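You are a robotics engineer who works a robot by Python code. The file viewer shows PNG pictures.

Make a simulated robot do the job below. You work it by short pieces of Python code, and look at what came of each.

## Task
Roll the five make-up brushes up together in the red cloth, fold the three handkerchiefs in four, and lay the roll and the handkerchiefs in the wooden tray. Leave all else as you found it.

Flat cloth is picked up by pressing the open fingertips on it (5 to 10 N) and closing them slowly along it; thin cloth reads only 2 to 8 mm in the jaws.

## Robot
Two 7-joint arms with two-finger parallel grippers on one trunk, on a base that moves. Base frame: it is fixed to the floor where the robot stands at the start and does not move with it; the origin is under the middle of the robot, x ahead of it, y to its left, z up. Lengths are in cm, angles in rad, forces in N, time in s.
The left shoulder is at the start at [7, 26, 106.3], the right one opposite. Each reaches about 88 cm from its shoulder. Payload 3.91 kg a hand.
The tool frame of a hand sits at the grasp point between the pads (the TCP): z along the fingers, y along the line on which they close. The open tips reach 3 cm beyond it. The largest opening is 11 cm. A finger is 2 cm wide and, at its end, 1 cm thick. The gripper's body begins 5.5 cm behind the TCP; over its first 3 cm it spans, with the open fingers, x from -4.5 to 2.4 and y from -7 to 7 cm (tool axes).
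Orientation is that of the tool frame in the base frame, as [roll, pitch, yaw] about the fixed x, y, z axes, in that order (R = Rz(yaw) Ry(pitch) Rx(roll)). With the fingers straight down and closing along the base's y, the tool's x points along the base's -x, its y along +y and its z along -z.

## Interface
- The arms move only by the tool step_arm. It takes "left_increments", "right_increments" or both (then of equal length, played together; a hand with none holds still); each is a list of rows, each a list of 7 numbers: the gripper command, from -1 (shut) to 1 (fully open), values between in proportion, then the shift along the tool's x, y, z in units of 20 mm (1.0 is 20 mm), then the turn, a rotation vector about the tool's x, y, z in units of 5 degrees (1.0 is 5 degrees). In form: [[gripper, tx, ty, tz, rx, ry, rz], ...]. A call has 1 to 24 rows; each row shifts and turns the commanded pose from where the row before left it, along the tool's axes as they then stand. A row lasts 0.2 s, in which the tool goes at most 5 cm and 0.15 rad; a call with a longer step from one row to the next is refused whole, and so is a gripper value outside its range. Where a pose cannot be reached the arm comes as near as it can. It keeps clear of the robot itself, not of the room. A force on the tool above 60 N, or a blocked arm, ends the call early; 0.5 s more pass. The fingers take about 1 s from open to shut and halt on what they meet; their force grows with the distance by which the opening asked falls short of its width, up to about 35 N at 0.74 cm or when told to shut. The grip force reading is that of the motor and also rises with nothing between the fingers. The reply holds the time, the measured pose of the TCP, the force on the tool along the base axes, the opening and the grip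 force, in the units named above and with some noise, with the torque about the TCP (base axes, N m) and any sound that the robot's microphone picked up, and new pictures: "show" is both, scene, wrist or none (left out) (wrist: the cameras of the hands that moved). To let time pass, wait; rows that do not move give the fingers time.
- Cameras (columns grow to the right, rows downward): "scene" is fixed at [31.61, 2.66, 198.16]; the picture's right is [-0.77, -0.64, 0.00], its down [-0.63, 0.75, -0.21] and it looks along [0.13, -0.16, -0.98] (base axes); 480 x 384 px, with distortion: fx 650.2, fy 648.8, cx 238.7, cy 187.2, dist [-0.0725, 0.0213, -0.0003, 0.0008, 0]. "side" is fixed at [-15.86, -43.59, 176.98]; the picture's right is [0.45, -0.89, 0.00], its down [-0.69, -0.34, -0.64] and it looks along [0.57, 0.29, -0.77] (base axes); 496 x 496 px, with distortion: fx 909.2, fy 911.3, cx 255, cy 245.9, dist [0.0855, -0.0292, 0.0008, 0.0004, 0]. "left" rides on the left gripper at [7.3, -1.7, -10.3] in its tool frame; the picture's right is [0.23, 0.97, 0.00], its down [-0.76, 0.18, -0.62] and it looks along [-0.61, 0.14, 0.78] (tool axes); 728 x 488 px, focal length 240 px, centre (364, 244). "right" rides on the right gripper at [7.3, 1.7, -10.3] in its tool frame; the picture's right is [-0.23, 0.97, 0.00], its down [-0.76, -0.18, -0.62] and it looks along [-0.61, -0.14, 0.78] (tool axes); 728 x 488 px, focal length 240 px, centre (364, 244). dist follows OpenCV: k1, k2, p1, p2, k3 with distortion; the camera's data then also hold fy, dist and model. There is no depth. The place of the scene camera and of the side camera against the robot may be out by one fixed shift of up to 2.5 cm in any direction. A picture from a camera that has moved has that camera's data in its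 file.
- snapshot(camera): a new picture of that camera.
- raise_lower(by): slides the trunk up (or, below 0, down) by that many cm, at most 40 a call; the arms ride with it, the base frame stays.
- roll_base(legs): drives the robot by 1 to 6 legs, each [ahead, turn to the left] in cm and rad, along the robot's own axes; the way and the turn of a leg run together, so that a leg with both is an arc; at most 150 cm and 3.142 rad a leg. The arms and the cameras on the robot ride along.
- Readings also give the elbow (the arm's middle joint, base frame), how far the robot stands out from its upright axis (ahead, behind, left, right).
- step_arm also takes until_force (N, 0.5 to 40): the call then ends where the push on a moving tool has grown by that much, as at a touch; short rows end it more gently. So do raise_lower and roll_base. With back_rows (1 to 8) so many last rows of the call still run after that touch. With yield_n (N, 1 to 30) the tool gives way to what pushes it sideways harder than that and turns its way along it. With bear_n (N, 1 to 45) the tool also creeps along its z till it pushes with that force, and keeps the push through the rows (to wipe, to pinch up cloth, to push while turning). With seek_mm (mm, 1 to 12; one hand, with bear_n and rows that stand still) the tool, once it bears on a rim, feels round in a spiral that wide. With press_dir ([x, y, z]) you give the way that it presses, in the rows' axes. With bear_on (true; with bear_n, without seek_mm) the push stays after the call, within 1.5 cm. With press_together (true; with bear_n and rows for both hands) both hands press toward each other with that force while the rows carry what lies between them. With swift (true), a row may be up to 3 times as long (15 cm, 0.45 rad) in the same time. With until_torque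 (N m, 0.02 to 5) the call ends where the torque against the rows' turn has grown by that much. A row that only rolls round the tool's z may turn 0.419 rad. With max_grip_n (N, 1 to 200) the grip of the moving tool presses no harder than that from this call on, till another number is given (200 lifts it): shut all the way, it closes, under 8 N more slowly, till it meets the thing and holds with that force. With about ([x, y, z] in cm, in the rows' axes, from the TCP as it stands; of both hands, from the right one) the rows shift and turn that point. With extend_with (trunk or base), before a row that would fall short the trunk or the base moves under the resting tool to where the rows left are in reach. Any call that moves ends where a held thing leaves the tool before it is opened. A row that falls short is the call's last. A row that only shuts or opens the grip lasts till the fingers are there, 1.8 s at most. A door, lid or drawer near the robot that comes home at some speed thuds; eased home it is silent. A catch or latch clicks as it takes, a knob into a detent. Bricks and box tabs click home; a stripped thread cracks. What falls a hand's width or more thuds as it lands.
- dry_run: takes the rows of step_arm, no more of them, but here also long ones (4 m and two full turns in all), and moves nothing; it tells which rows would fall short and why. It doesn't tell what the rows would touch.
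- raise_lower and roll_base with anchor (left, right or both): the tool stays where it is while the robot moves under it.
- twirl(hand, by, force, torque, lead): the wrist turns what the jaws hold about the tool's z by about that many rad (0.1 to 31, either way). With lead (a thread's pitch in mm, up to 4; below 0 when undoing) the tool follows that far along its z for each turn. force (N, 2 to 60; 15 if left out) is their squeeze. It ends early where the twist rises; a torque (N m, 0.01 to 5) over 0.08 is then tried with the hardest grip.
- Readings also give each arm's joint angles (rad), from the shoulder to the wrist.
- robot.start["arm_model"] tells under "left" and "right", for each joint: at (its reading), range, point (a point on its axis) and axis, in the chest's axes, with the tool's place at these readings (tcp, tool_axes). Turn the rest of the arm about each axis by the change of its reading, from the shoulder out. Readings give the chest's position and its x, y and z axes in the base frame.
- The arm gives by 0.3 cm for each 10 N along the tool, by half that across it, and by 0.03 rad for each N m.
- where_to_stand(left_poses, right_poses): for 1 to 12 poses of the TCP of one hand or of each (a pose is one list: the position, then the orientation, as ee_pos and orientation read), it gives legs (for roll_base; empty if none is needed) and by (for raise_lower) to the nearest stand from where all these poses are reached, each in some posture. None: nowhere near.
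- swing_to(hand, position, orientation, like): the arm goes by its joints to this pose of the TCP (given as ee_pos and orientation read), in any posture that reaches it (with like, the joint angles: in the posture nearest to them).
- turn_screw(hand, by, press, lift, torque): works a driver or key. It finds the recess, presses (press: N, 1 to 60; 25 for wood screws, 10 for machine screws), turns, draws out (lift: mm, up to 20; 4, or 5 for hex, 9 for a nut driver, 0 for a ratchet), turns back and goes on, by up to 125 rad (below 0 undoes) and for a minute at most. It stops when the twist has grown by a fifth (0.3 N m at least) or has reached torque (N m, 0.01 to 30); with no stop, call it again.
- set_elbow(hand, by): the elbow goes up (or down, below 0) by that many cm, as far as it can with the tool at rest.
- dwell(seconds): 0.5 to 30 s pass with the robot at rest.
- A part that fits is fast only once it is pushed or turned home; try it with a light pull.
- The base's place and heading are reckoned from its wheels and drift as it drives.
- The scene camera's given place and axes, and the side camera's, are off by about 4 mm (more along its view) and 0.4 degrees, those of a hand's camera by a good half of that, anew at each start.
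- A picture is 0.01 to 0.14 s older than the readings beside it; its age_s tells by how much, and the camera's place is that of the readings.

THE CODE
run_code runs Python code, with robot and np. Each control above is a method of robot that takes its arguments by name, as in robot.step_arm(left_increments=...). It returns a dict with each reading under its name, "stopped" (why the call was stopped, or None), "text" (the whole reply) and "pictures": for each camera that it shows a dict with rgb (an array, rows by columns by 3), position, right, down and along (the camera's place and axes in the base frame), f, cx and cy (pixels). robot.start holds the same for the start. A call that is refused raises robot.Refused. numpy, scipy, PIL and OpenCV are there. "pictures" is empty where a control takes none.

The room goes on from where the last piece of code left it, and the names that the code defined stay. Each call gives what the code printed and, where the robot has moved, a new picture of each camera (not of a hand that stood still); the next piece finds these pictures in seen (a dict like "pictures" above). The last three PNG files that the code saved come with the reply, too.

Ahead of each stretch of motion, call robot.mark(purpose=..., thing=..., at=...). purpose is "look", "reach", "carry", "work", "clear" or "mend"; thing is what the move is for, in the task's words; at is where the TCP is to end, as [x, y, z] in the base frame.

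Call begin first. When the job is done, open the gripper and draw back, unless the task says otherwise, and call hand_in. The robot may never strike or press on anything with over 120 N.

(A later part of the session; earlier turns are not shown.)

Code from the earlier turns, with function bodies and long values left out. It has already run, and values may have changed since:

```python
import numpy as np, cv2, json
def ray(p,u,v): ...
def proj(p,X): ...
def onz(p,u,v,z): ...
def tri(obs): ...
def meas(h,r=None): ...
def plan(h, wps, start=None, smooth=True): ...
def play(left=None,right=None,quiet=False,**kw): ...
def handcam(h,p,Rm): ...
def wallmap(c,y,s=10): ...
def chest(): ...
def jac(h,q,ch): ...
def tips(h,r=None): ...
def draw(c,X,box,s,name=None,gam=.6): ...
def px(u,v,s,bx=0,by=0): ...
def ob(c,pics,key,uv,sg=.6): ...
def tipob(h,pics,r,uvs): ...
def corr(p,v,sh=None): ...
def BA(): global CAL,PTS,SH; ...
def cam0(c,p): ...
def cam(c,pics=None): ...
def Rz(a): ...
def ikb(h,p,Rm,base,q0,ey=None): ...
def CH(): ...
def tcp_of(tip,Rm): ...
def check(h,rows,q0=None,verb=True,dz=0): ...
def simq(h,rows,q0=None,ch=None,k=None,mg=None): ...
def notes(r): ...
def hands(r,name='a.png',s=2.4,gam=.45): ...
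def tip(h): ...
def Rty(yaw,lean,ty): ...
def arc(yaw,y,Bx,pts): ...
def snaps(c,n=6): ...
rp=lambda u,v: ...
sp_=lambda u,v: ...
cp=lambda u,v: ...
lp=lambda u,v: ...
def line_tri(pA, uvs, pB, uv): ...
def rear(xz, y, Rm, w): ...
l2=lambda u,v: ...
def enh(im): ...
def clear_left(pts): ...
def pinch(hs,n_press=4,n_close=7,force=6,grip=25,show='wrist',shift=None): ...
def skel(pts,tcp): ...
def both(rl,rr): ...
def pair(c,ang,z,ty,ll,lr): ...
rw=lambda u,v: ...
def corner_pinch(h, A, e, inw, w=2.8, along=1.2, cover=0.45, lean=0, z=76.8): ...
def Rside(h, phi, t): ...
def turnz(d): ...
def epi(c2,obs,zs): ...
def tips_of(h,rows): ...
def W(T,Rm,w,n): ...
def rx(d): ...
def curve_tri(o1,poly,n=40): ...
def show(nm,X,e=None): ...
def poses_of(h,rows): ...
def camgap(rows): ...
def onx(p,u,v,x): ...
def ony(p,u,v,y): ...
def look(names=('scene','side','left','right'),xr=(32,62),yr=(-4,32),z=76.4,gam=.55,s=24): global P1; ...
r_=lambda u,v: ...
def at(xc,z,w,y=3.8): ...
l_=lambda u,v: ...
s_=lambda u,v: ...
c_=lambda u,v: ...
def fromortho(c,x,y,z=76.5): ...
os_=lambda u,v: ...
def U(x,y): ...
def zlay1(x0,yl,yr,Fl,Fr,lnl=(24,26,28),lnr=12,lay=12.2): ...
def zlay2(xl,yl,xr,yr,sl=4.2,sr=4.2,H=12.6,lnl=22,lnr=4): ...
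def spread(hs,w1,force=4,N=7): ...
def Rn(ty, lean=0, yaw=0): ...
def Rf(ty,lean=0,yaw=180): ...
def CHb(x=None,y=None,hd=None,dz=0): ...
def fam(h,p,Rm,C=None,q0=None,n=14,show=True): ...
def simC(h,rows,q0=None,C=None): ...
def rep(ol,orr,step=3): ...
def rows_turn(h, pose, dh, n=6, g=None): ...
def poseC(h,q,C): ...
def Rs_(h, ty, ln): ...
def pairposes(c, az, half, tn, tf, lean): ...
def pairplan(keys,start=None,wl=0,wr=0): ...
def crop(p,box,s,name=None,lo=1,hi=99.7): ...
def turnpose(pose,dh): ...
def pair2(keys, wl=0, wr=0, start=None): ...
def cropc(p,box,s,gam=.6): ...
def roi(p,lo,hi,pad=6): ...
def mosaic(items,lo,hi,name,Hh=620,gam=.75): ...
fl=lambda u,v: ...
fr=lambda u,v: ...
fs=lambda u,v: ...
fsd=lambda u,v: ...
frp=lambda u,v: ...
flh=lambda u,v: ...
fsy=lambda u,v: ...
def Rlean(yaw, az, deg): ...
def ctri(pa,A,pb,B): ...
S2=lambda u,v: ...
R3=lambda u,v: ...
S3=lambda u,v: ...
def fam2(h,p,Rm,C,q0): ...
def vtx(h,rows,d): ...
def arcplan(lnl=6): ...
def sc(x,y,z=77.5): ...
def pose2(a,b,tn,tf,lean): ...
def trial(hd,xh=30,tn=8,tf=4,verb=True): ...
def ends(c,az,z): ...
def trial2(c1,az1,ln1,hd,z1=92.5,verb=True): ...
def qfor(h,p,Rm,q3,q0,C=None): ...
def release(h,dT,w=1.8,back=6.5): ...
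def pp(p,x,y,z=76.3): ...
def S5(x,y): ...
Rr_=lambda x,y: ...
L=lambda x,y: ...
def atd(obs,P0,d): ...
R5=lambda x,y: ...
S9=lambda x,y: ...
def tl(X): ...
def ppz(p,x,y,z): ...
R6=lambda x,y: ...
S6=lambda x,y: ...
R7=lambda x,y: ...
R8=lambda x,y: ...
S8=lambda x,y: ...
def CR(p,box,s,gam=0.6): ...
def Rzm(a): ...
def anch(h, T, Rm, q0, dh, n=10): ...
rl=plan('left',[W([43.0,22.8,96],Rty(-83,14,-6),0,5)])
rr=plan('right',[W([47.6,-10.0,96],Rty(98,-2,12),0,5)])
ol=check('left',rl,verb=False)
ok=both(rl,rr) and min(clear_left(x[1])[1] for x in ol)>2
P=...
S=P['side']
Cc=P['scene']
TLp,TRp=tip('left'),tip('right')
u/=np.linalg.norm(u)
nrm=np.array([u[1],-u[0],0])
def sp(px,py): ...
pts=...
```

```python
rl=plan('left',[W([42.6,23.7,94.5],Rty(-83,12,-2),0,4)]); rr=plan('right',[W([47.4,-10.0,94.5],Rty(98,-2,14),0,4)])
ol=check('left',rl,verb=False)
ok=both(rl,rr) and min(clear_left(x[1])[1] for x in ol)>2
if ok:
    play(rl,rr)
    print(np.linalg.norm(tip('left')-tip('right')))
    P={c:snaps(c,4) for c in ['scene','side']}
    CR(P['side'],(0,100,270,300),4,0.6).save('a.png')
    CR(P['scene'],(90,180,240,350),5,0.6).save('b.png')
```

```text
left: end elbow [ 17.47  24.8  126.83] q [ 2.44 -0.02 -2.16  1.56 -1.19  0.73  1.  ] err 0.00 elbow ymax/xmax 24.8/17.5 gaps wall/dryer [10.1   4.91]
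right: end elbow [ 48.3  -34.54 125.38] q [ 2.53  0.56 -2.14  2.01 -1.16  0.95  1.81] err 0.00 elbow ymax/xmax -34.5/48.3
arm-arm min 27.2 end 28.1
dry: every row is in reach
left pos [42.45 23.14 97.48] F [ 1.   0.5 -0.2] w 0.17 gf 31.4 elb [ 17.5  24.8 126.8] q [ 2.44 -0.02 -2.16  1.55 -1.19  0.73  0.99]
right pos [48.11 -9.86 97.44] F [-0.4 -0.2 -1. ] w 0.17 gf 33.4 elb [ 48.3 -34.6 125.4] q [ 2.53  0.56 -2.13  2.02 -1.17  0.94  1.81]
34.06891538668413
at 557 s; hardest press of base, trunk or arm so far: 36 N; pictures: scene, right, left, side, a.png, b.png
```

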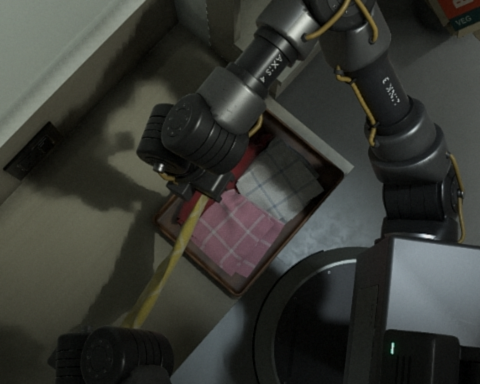

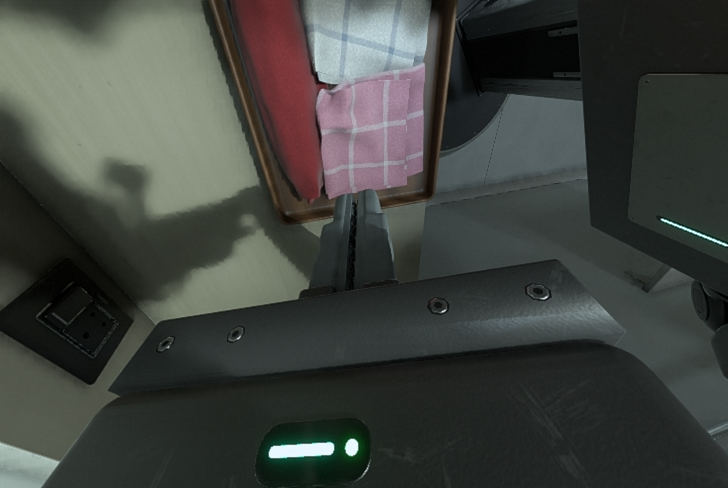

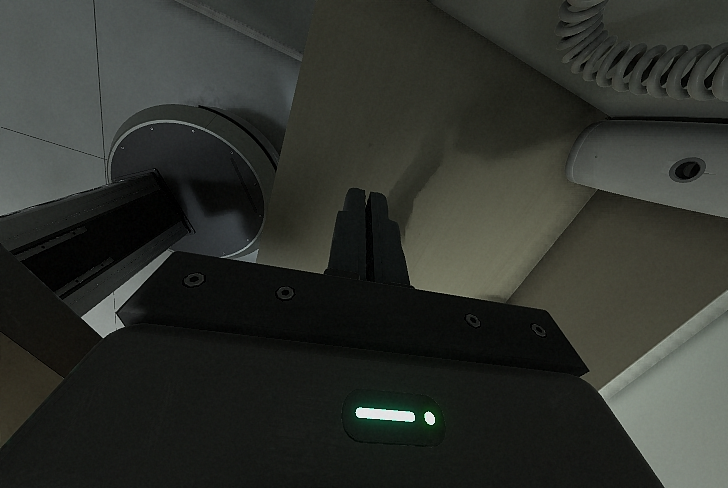

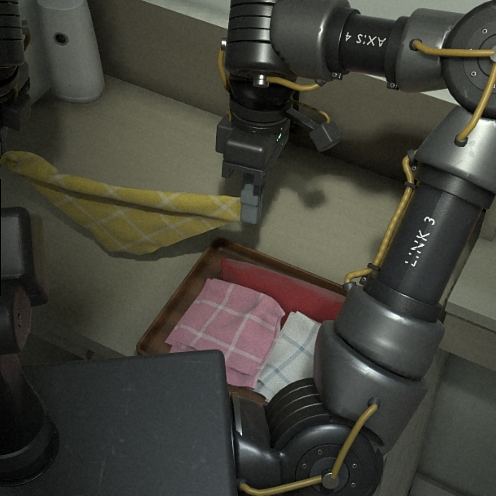

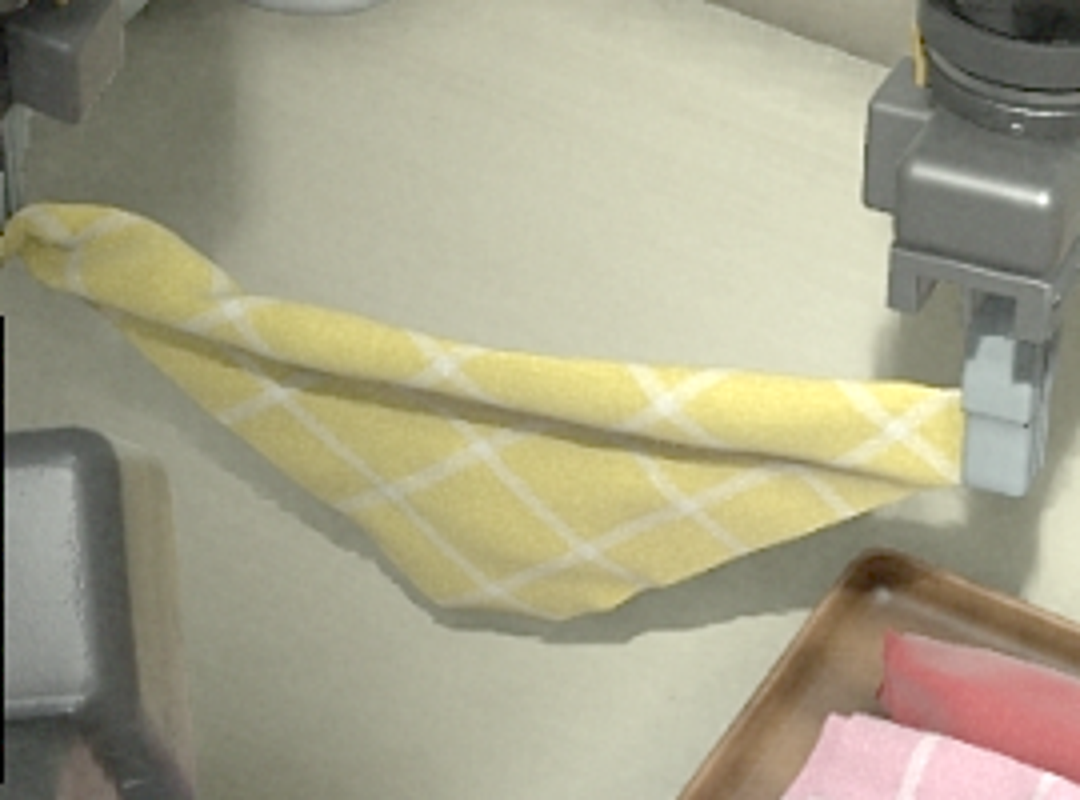

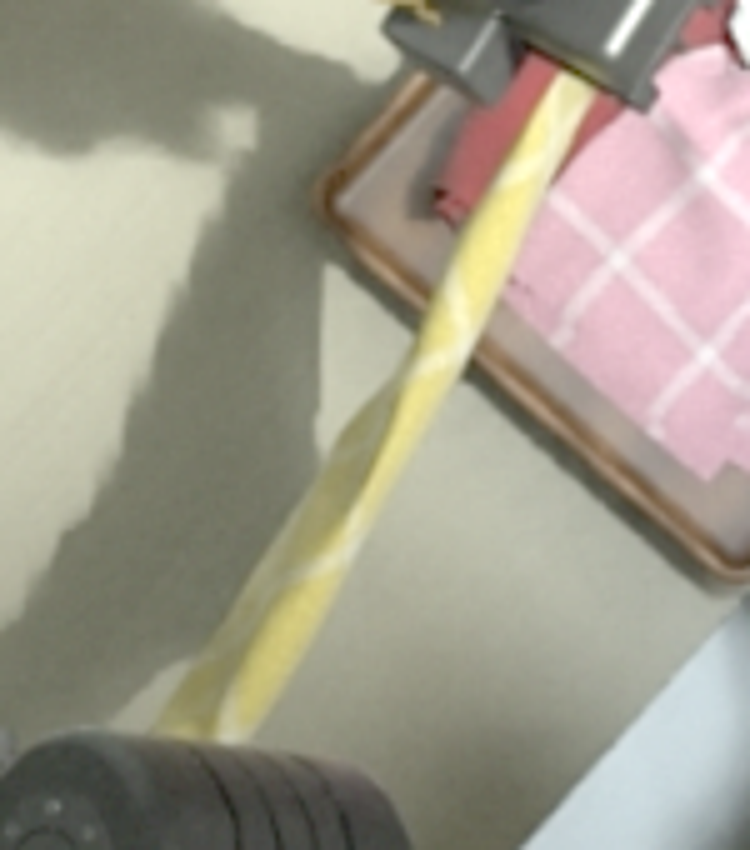

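```python
P={c:snaps(c,16) for c in ['scene','side']}
CR(P['side'],(70,210,190,280),10,0.6).save('a.png')
CR(P['scene'],(100,230,190,335),10,0.6).save('b.png')
S=P['side'];Cc=P['scene']
for X in [(45,6.5,80),(47,6.5,80),(49,6.5,80),(45,6.5,76.2),(45,6.5,97)]:
    a=np.ravel(proj(S,np.array(X,float)));b=np.ravel(proj(Cc,np.array(X,float)))
    print(X,np.round((a-[70,210])*10),np.round((b-[100,230])*10))
```

```text
(45, 6.5, 80) [563. 592.] [680. 610.]
(47, 6.5, 80) [641. 490.] [597. 538.]
(49, 6.5, 80) [717. 389.] [514. 466.]
(45, 6.5, 76.2) [593. 763.] [702. 620.]
(45, 6.5, 97) [ 411. -279.] [563. 557.]
at 557 s; hardest press of base, trunk or arm so far: 36 N; pictures: a.png, b.png
```

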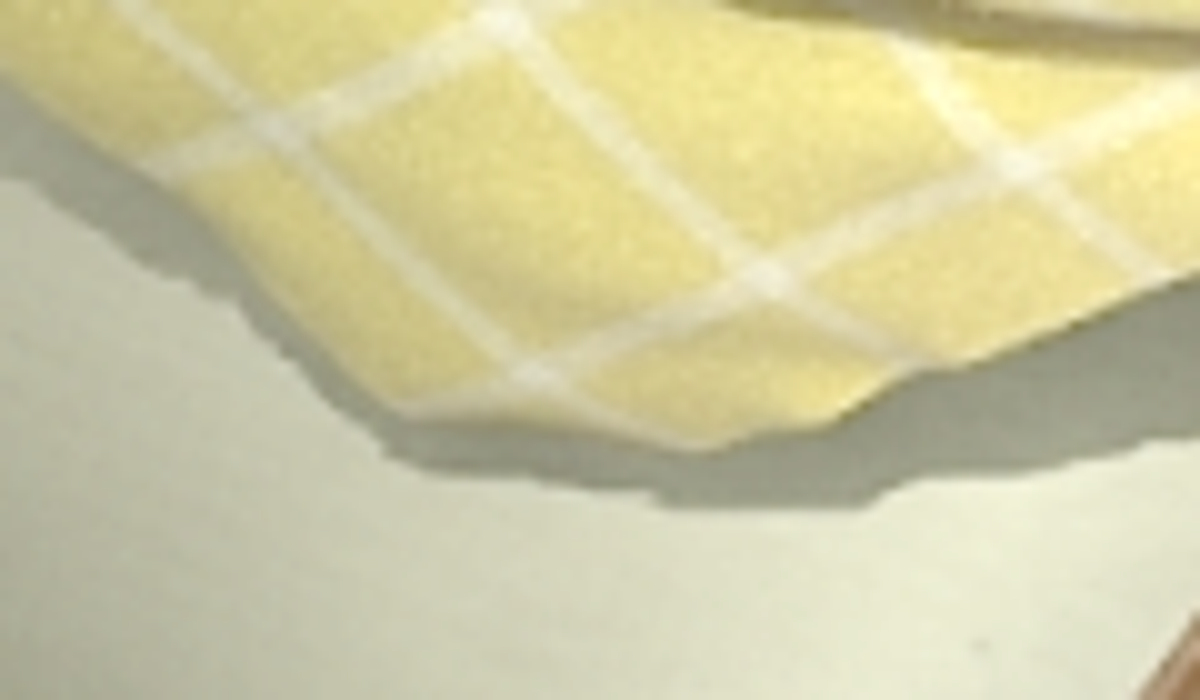

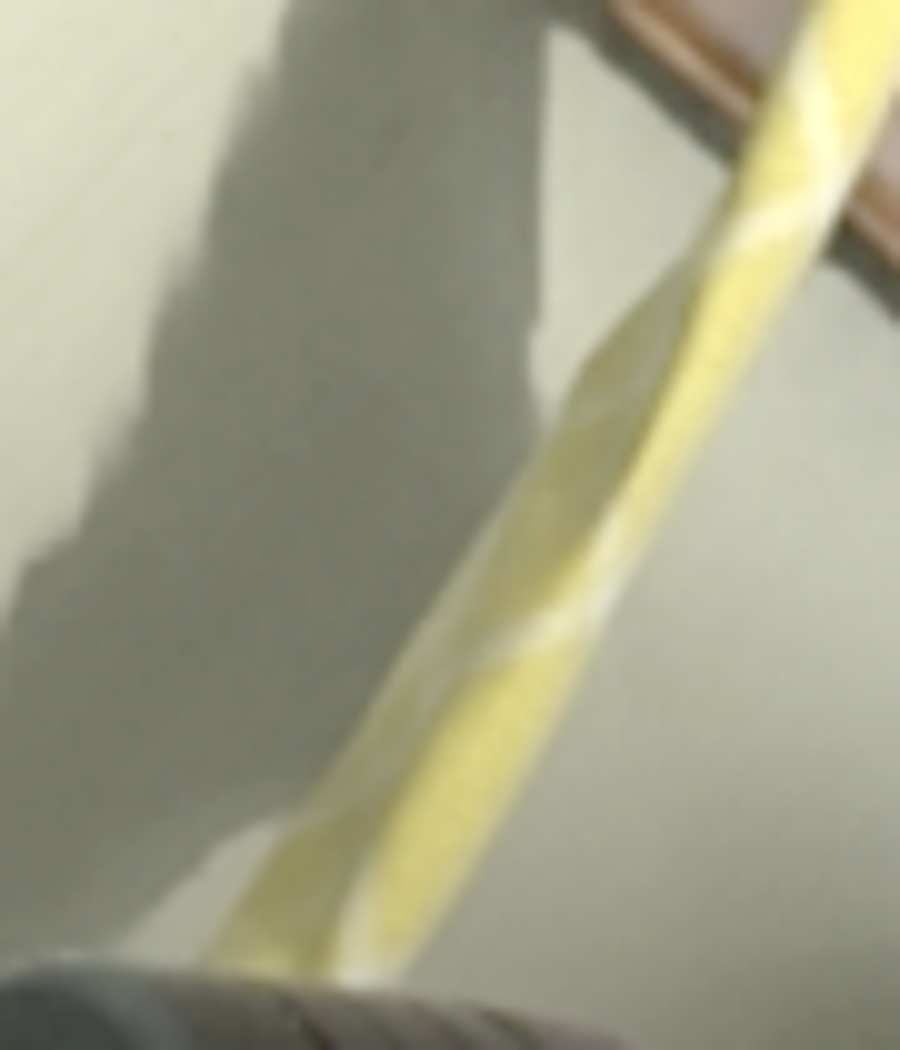

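```python
rl=plan('left',[W([42.0,23.7,93.3],Rty(-83,16,6),0,5)]); rr=plan('right',[W([46.5,-9.9,94.0],Rty(98,-2,45),0,5)])
ol=check('left',rl,verb=False)
ok=both(rl,rr) and min(clear_left(x[1])[1] for x in ol)>2
o=check('right',rr,verb=False); print(np.round(o[-1][1],1))
if ok:
    play(rl,rr)
    print(np.linalg.norm(tip('left')-tip('right')))
    P={c:snaps(c,4) for c in ['scene','side']}
    CR(P['side'],(0,100,270,300),4,0.6).save('a.png')
    CR(P['scene'],(90,180,240,350),5,0.6).save('b.png')
```

```text
left: end elbow [ 20.1   20.71 125.69] q [ 2.43 -0.15 -2.26  1.45 -1.26  0.85  0.87] err 0.00 elbow ymax/xmax 24.0/20.1 gaps wall/dryer [10.91  5.23]
right: end elbow [ 52.35 -32.   120.78] q [ 2.34  0.56 -2.25  1.76 -1.19  1.36  1.52] err 0.00 elbow ymax/xmax -32.0/52.3
arm-arm min 27.9 end 27.9
dry: every row is in reach
[[ 17.5 -24.   99. ]
 [ 21.3 -30.1  99. ]
 [ 30.4 -31.6 105.7]
 [ 52.3 -32.  120.8]
 [ 57.8  -9.7 116. ]
 [ 62.   -9.1 109.6]
 [ 58.2  -9.3 105.7]]
left pos [42.33 22.75 96.13] F [ 0.1  0.8 -0.1] w 0.17 gf 30.7 elb [ 20.2  20.7 125.7] q [ 2.43 -0.15 -2.26  1.46 -1.26  0.84  0.87]
right pos [48.62 -9.84 96.06] F [ 0.  0. -1.] w 0.17 gf 33.3 elb [ 52.4 -32.2 120.7] q [ 2.33  0.56 -2.25  1.76 -1.18  1.36  1.52]
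33.82613290163453
at 560 s; hardest press of base, trunk or arm so far: 36 N; pictures: scene, right, left, side, a.png, b.png
```

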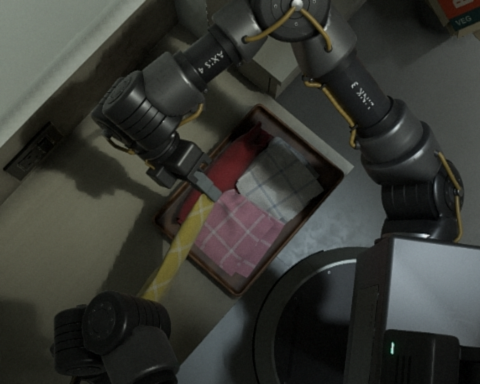

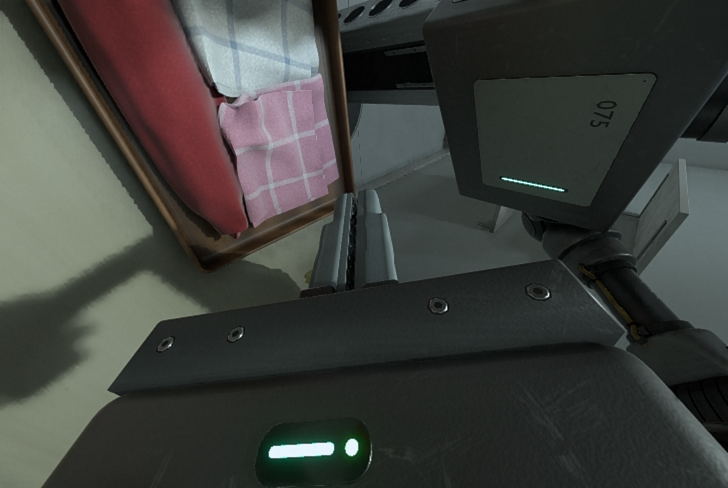

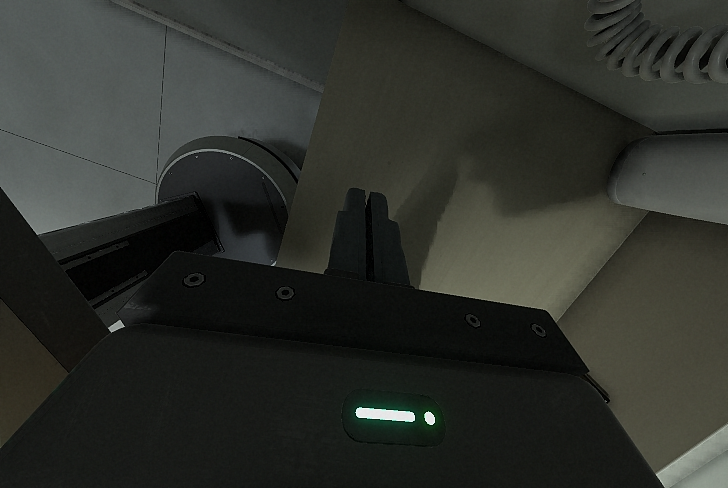

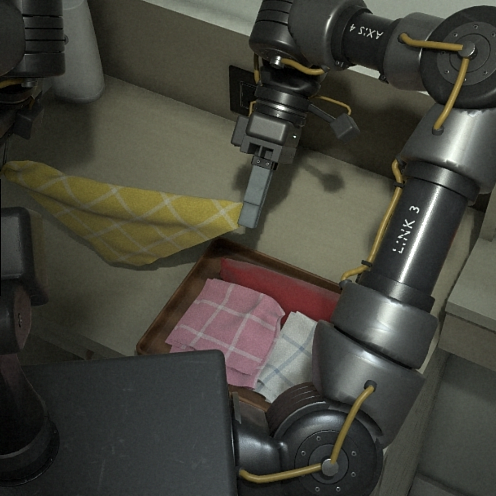

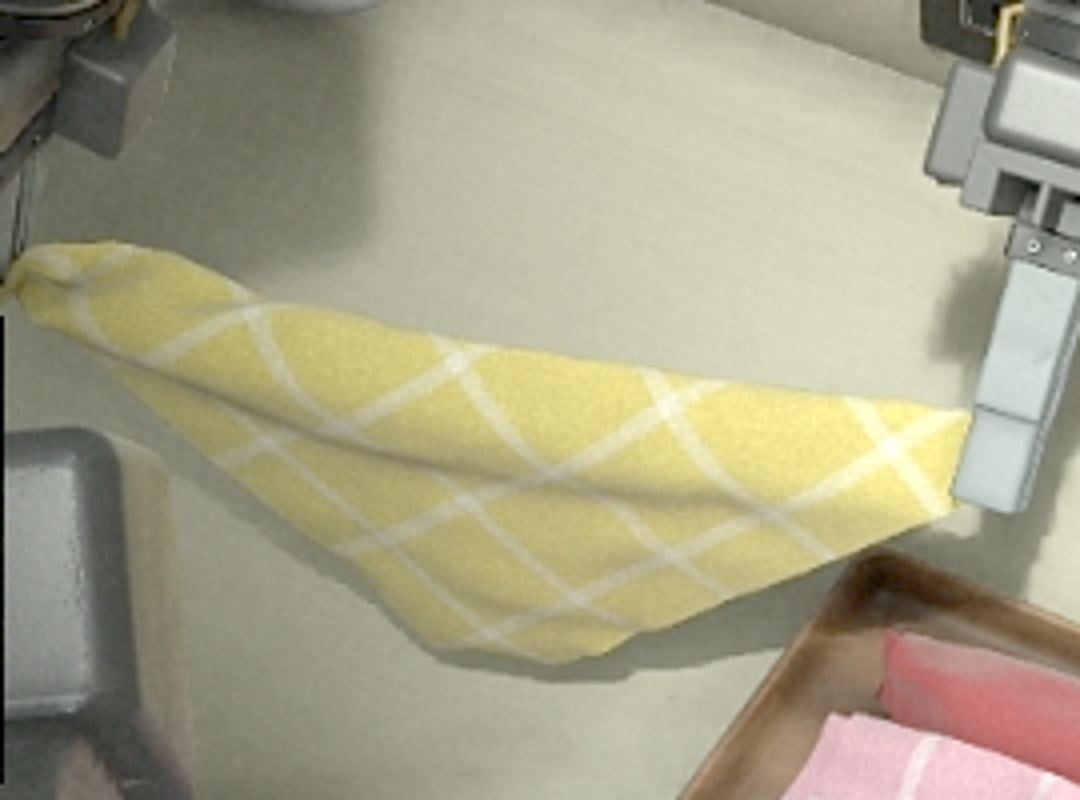

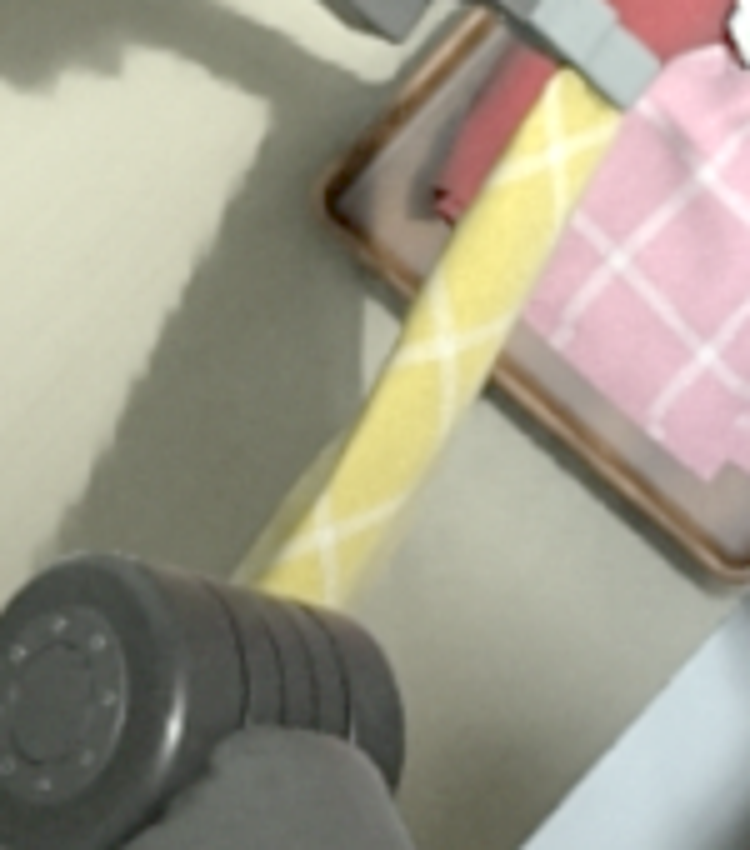

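```python
P['right']=snaps('right',16)
CR(P['right'],(260,240,350,310),12,0.6).save('a.png')
for X in [(45,6.5,80),(47,6.5,80),(49,6.5,80),(47,3,80),(45,6.5,76.2),(47,6.5,76.2),(47,0,84)]:
    a=np.ravel(proj(P['right'],np.array(X,float)))
    print(X,np.round(a,1),np.round((a-[260,240])*12))
print(P['right']['position'])
```

```text
(45, 6.5, 80) [313.5 277.1] [642. 445.]
(47, 6.5, 80) [301.7 285. ] [500. 540.]
(49, 6.5, 80) [289.  293.5] [348. 641.]
(47, 3, 80) [295.  266.2] [420. 314.]
(45, 6.5, 76.2) [299.1 265.7] [469. 308.]
(47, 6.5, 76.2) [287.6 272.8] [331. 393.]
(47, 0, 84) [307.  261.6] [563. 259.]
[ 55.7  -16.95 103.96]
at 560 s; hardest press of base, trunk or arm so far: 36 N; pictures: a.png
```

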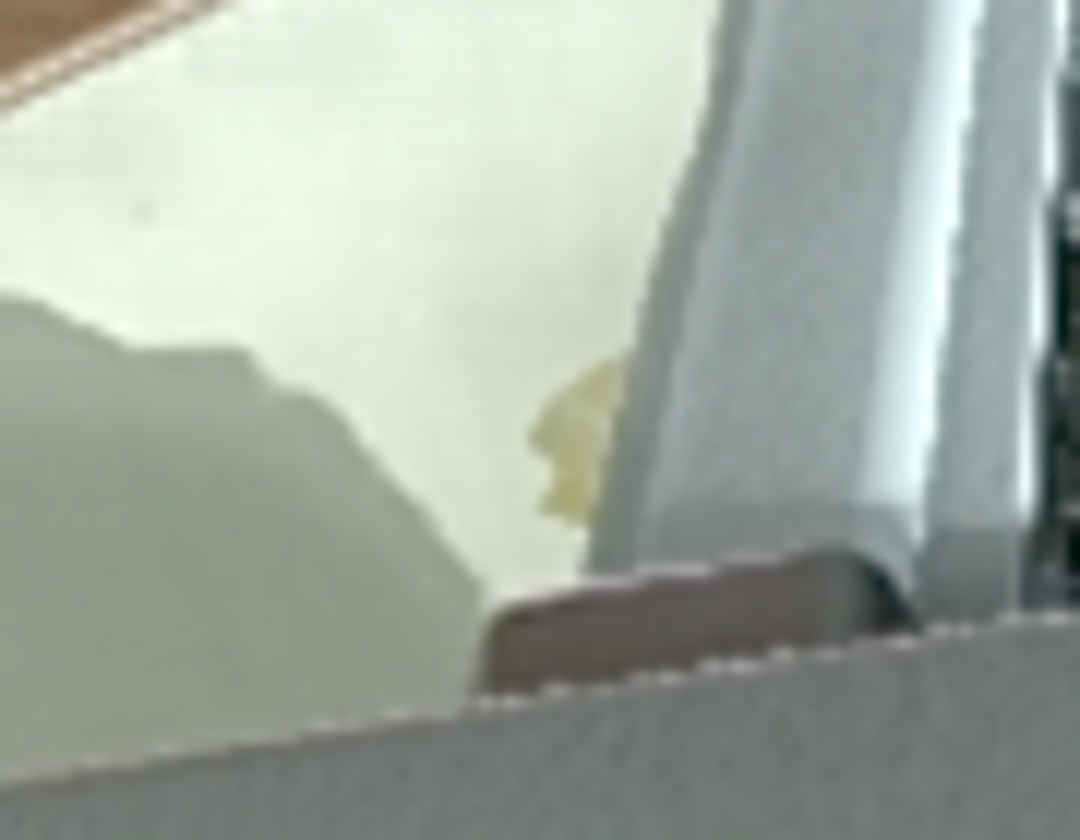

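```python
kl=[W([33,26.5,92],Rty(-90,18,2),0,5),W([30,27,86.5],Rty(-90,18,0),0,4),W([40,27,86.3],Rty(-90,19,-3),0,7),W([50,26.8,84],Rty(-87,20,-7),0,6),W([58.5,26.3,80],Rty(-84,20,-12),0,6)]
kr=[W([33,-7.2,92.5],Rty(90,-2,42),0,5),W([29,-6.7,87],Rty(90,-2,42),0,4),W([39.2,-6.7,86.8],Rty(90,-2,38),0,7),W([51,-6.9,84.5],Rty(93,-2,26),0,6),W([61.5,-7.2,80.5],Rty(96,0,12),0,6)]
rl=plan('left',kl); rr=plan('right',kr)
ol=check('left',rl,verb=False); orr=check('right',rr,verb=False)
print([round(float(clear_left(x[1])[1]),1) for x in ol])
print(both(rl,rr))
rep(ol,orr,3)
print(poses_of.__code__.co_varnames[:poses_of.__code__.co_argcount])
pl=poses_of('left',rl); pr=poses_of('right',rr)
print([round(float(np.linalg.norm((a[0]+a[1][:,2]*1.5)-(b[0]+b[1][:,2]*1.5))),1) for a,b in zip(pl,pr)])
a=meas('left');b=meas('right');print(np.linalg.norm((a[0]+a[1][:,2]*1.5)-(b[0]+b[1][:,2]*1.5)))
```

```text
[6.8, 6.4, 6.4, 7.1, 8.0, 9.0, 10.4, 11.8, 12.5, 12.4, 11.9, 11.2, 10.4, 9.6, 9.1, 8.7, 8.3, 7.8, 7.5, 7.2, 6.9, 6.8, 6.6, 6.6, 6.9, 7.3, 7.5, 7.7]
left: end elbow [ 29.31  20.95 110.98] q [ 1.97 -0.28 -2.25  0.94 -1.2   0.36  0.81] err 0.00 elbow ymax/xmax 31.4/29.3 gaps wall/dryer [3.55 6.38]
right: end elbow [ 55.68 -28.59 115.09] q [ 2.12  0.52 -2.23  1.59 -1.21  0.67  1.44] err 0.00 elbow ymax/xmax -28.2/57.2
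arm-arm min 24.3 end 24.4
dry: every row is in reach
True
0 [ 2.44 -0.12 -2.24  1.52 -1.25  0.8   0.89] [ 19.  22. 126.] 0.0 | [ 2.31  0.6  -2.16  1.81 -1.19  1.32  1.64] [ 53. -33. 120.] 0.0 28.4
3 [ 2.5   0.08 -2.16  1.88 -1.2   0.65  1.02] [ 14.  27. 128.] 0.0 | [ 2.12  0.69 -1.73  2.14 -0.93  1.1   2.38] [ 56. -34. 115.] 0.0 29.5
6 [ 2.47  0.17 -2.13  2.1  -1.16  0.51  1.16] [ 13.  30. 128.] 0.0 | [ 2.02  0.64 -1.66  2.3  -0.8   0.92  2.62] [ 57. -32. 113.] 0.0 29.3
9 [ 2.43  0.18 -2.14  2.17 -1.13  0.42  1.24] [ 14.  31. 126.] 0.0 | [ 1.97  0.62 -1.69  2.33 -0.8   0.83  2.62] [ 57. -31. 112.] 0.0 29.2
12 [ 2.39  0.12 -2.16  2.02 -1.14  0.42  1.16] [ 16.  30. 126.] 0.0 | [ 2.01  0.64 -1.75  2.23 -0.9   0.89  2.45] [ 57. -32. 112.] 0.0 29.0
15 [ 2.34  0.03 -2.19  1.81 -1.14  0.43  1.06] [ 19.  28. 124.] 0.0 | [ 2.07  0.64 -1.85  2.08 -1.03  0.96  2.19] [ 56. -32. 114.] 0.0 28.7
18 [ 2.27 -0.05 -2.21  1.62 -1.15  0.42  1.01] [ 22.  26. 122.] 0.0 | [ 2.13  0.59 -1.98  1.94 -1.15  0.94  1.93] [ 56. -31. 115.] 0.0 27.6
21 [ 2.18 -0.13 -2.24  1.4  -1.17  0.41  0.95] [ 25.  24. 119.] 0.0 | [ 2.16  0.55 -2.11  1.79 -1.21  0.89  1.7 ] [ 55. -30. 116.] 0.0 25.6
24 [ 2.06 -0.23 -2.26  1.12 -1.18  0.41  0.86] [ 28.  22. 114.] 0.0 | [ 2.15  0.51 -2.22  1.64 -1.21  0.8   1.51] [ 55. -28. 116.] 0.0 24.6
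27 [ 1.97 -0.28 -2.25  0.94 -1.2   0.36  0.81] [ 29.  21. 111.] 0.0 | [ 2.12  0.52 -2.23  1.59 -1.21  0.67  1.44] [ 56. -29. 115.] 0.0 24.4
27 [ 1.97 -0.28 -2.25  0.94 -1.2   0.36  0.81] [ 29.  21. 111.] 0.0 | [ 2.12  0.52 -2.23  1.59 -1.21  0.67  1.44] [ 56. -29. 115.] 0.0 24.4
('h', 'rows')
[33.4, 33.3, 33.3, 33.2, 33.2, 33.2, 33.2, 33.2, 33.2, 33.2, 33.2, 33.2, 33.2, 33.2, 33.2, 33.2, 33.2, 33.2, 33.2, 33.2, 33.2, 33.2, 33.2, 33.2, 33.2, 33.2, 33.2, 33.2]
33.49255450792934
at 560 s; hardest press of base, trunk or arm so far: 36 N; pictures: scene, side
```

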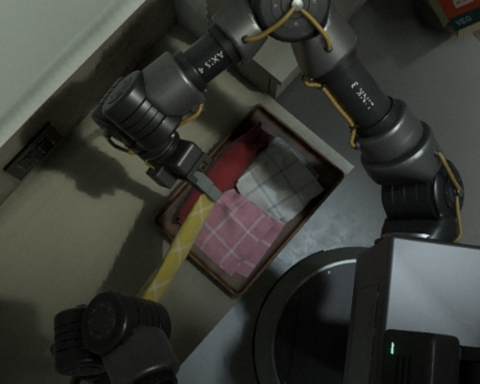

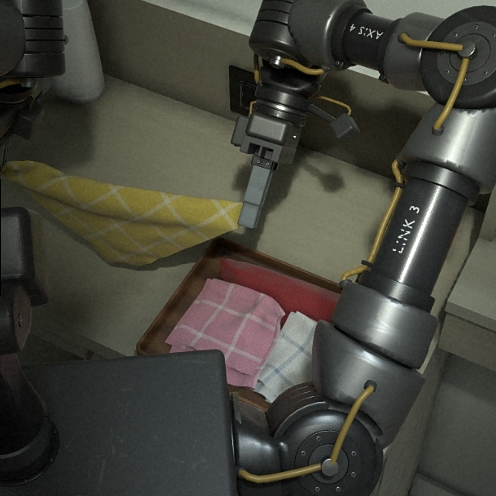

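```python
def post_gap(pts):
    g=[]
    for a,b in zip(pts[2:-1],pts[3:]):
        for t in np.linspace(0,1,6):
            p=a+(b-a)*t
            g.append(np.hypot(max(63-p[0],0),max(p[1]+35,0))-6.3)
    return min(g)
kr=[W([33,-7.2,92.5],Rty(90,-4,28),0,5),W([29.3,-6.7,87],Rty(90,-6,24),0,4),W([39.5,-6.7,86.8],Rty(90,-4,20),0,7),W([51,-6.9,84.5],Rty(93,-2,12),0,6),W([61.5,-7.2,80.3],Rty(96,0,0),0,6)]
rr=plan('right',kr); orr=check('right',rr,verb=False)
print([round(float(post_gap(x[1])),1) for x in orr])
print(both(rl,rr))
rep(ol,orr,3)
pr=poses_of('right',rr)
print([round(float(np.linalg.norm((a[0]+a[1][:,2]*1.5)-(b[0]+b[1][:,2]*1.5))),1) for a,b in zip(pl,pr)])
```

```text
[4.1, 3.5, 3.1, 3.3, 4.1, 4.5, 5.1, 6.0, 6.7, 6.6, 6.3, 5.8, 5.3, 4.9, 4.5, 4.3, 4.3, 4.2, 4.1, 4.0, 3.9, 3.8, 3.8, 3.7, 3.6, 3.4, 3.2, 3.1]
left: end elbow [ 29.31  20.95 110.98] q [ 1.97 -0.28 -2.25  0.94 -1.2   0.36  0.81] err 0.00 elbow ymax/xmax 31.4/29.3 gaps wall/dryer [3.55 6.38]
right: end elbow [ 55.19 -29.84 116.18] q [ 2.16  0.55 -2.19  1.79 -1.18  0.42  1.62] err 0.00 elbow ymax/xmax -26.0/55.2
arm-arm min 23.2 end 23.4
dry: every row is in reach
True
0 [ 2.44 -0.12 -2.24  1.52 -1.25  0.8   0.89] [ 19.  22. 126.] 0.0 | [ 2.32  0.6  -2.15  1.83 -1.19  1.28  1.66] [ 53. -33. 120.] 0.0 28.0
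3 [ 2.5   0.08 -2.16  1.88 -1.2   0.65  1.02] [ 14.  27. 128.] 0.0 | [ 2.24  0.61 -1.75  2.2  -0.97  1.02  2.41] [ 54. -33. 119.] 0.0 26.9
6 [ 2.47  0.17 -2.13  2.1  -1.16  0.51  1.16] [ 13.  30. 128.] 0.0 | [ 2.2   0.5  -1.68  2.35 -0.88  0.85  2.69] [ 54. -29. 119.] 0.0 25.5
9 [ 2.43  0.18 -2.14  2.17 -1.13  0.42  1.24] [ 14.  31. 126.] 0.0 | [ 2.17  0.45 -1.7   2.39 -0.87  0.75  2.73] [ 54. -26. 119.] 0.0 25.1
12 [ 2.39  0.12 -2.16  2.02 -1.14  0.42  1.16] [ 16.  30. 126.] 0.0 | [ 2.19  0.49 -1.77  2.32 -0.96  0.77  2.56] [ 54. -28. 119.] 0.0 24.8
15 [ 2.34  0.03 -2.19  1.81 -1.14  0.43  1.06] [ 19.  28. 124.] 0.0 | [ 2.22  0.53 -1.87  2.2  -1.07  0.78  2.32] [ 54. -30. 119.] 0.0 24.6
18 [ 2.27 -0.05 -2.21  1.62 -1.15  0.42  1.01] [ 22.  26. 122.] 0.0 | [ 2.23  0.54 -1.97  2.09 -1.15  0.74  2.09] [ 54. -30. 119.] 0.0 24.4
21 [ 2.18 -0.13 -2.24  1.4  -1.17  0.41  0.95] [ 25.  24. 119.] 0.0 | [ 2.22  0.55 -2.06  1.97 -1.19  0.67  1.88] [ 54. -30. 118.] 0.0 23.9
24 [ 2.06 -0.23 -2.26  1.12 -1.18  0.41  0.86] [ 28.  22. 114.] 0.0 | [ 2.19  0.54 -2.16  1.83 -1.19  0.55  1.69] [ 55. -30. 117.] 0.0 23.4
27 [ 1.97 -0.28 -2.25  0.94 -1.2   0.36  0.81] [ 29.  21. 111.] 0.0 | [ 2.16  0.55 -2.19  1.79 -1.18  0.42  1.62] [ 55. -30. 116.] 0.0 23.4
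27 [ 1.97 -0.28 -2.25  0.94 -1.2   0.36  0.81] [ 29.  21. 111.] 0.0 | [ 2.16  0.55 -2.19  1.79 -1.18  0.42  1.62] [ 55. -30. 116.] 0.0 23.4
[33.4, 33.3, 33.2, 33.2, 33.1, 33.1, 33.1, 33.1, 33.1, 33.1, 33.1, 33.1, 33.1, 33.1, 33.1, 33.1, 33.1, 33.1, 33.1, 33.2, 33.2, 33.2, 33.2, 33.2, 33.2, 33.2, 33.2, 33.2]
at 560 s; hardest press of base, trunk or arm so far: 36 N; pictures: scene, side
```

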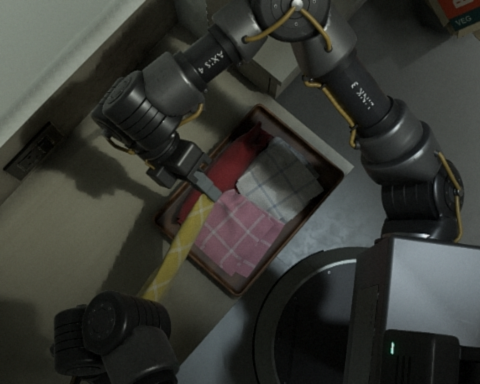

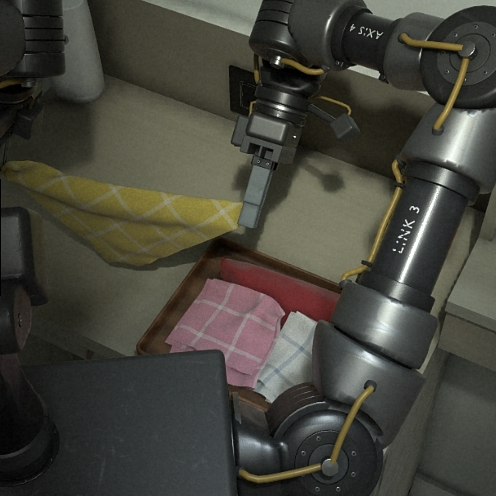

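```python
robot.mark(purpose='work',thing='yellow handkerchief',at=[61.5,-7.2,83.3])
play(rl[:22],rr[:22])
P={c:snaps(c,4) for c in ['scene','side']}
CR(P['side'],(0,130,280,370),4,0.6).save('a.png')
CR(P['scene'],(90,180,260,384),5,0.6).save('b.png')
```

```text
left pos [49.6  25.82 86.83] F [0.4 0.  0. ] w 0.17 gf 30.7 elb [ 24.5  24.7 118.9] q [ 2.18 -0.12 -2.23  1.41 -1.16  0.41  0.94]
right pos [51.64 -6.87 87.49] F [-0.3 -0.2 -0.9] w 0.17 gf 33.3 elb [ 53.8 -30.2 118.7] q [ 2.24  0.54 -2.08  1.97 -1.18  0.67  1.87]
at 565 s; hardest press of base, trunk or arm so far: 36 N; pictures: scene, right, left, side, a.png, b.png
```

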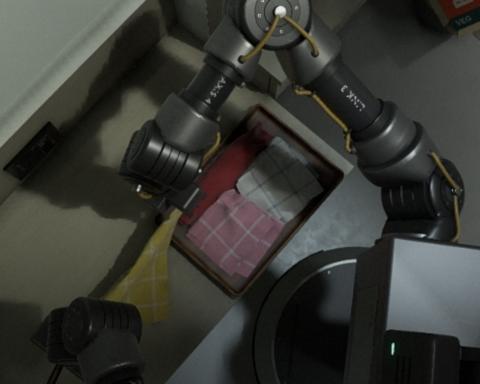

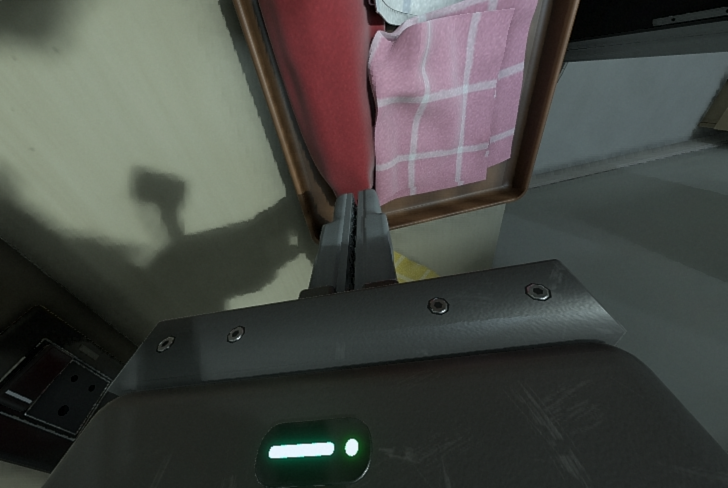

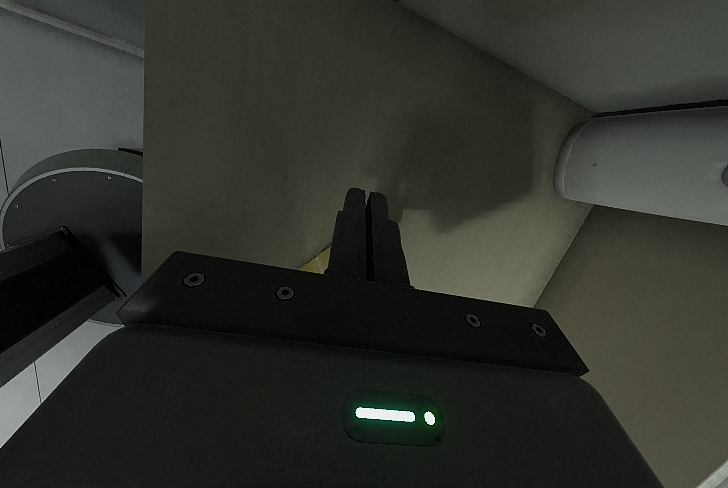

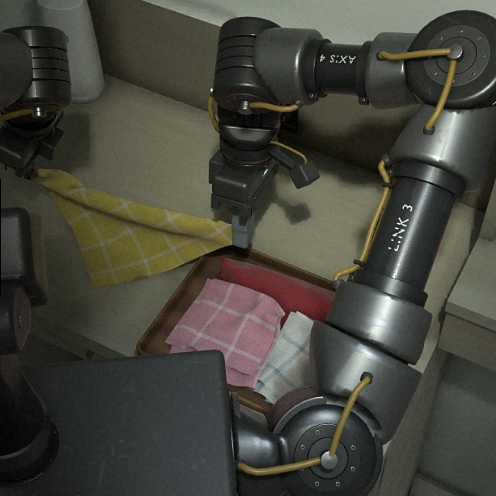

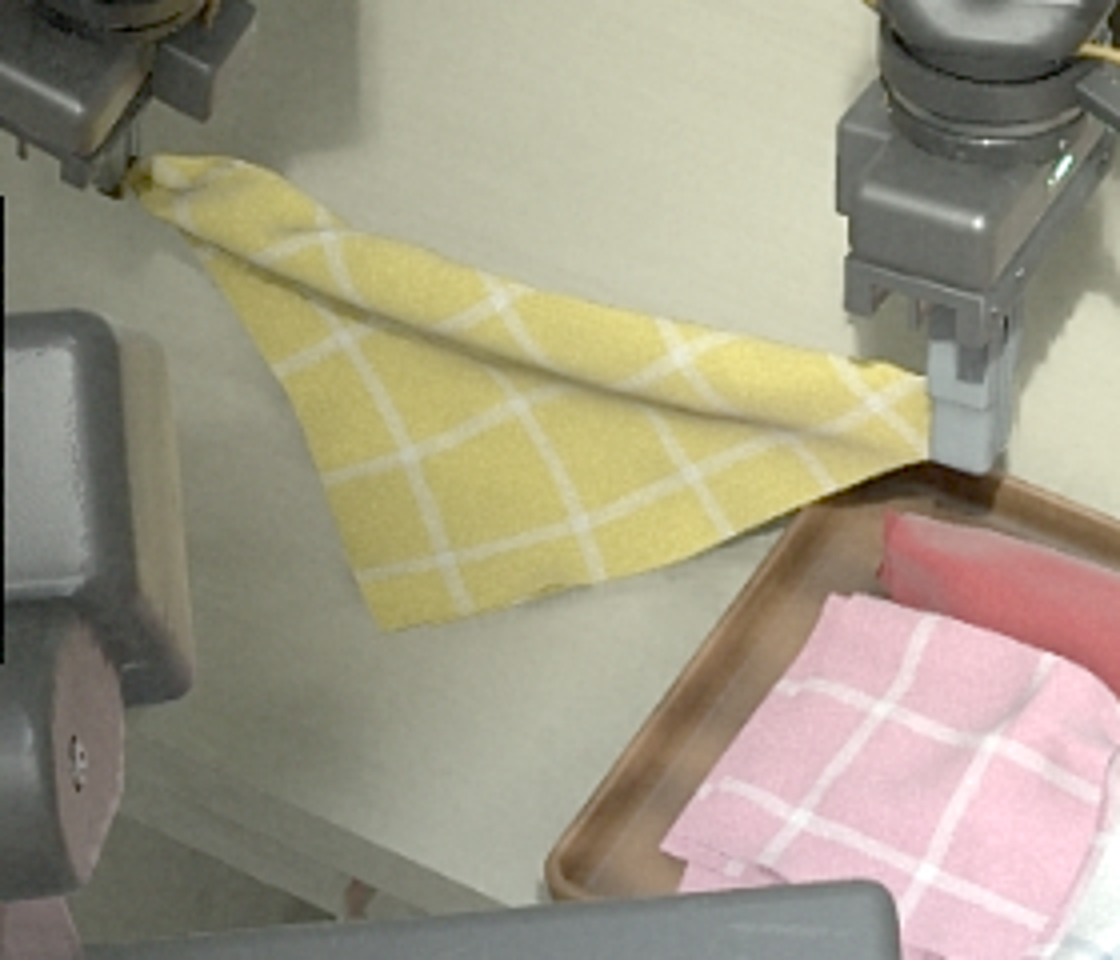

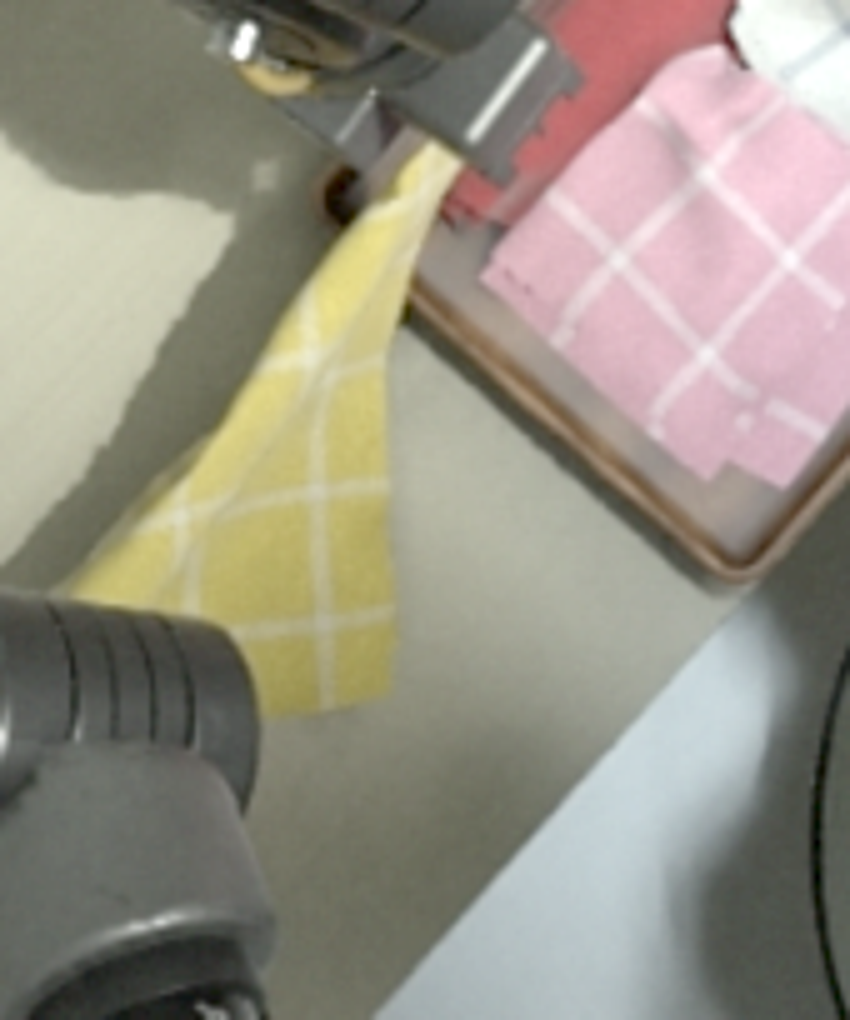

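```python
P={c:snaps(c,16) for c in ['scene','side','right']}
CR(P['side'],(75,245,185,300),12,0.6).save('a.png')
CR(P['scene'],(135,260,185,335),12,0.6).save('b.png')
CR(P['right'],(380,235,460,295),14,0.6).save('c.png')
S=P['side'];Cc=P['scene']
for nm,(a,b) in {'corner':(383/4,130+632/4),'mark':(540/4,130+592/4),'mark0':(505/4,130+604/4),'mark1':(568/4,130+586/4),'c11':(447/4,130+561/4),'eR1':(466/4,130+613/4),'eR2':(598/4,130+581/4),'eL1':(360/4,130+578/4),'eL2':(325/4,130+478/4)}.items():
    print(nm,np.round(onz(S,a,b,76.5),2))
print(np.round(onz(Cc,90+391/5,180+692/5,76.5),2))
```

```text
corner [42.48 10.31 76.5 ]
mark [46.4   6.39 76.5 ]
mark0 [45.4  7.2 76.5]
mark1 [47.06  5.66 76.5 ]
c11 [46.12 10.02 76.5 ]
eR1 [44.46  8.2  76.5 ]
eR2 [47.72  4.83 76.5 ]
eL1 [44.12 12.33 76.5 ]
eL2 [47.37 15.95 76.5 ]
[42.07 10.38 76.5 ]
at 565 s; hardest press of base, trunk or arm so far: 36 N; pictures: a.png, b.png, c.png
```

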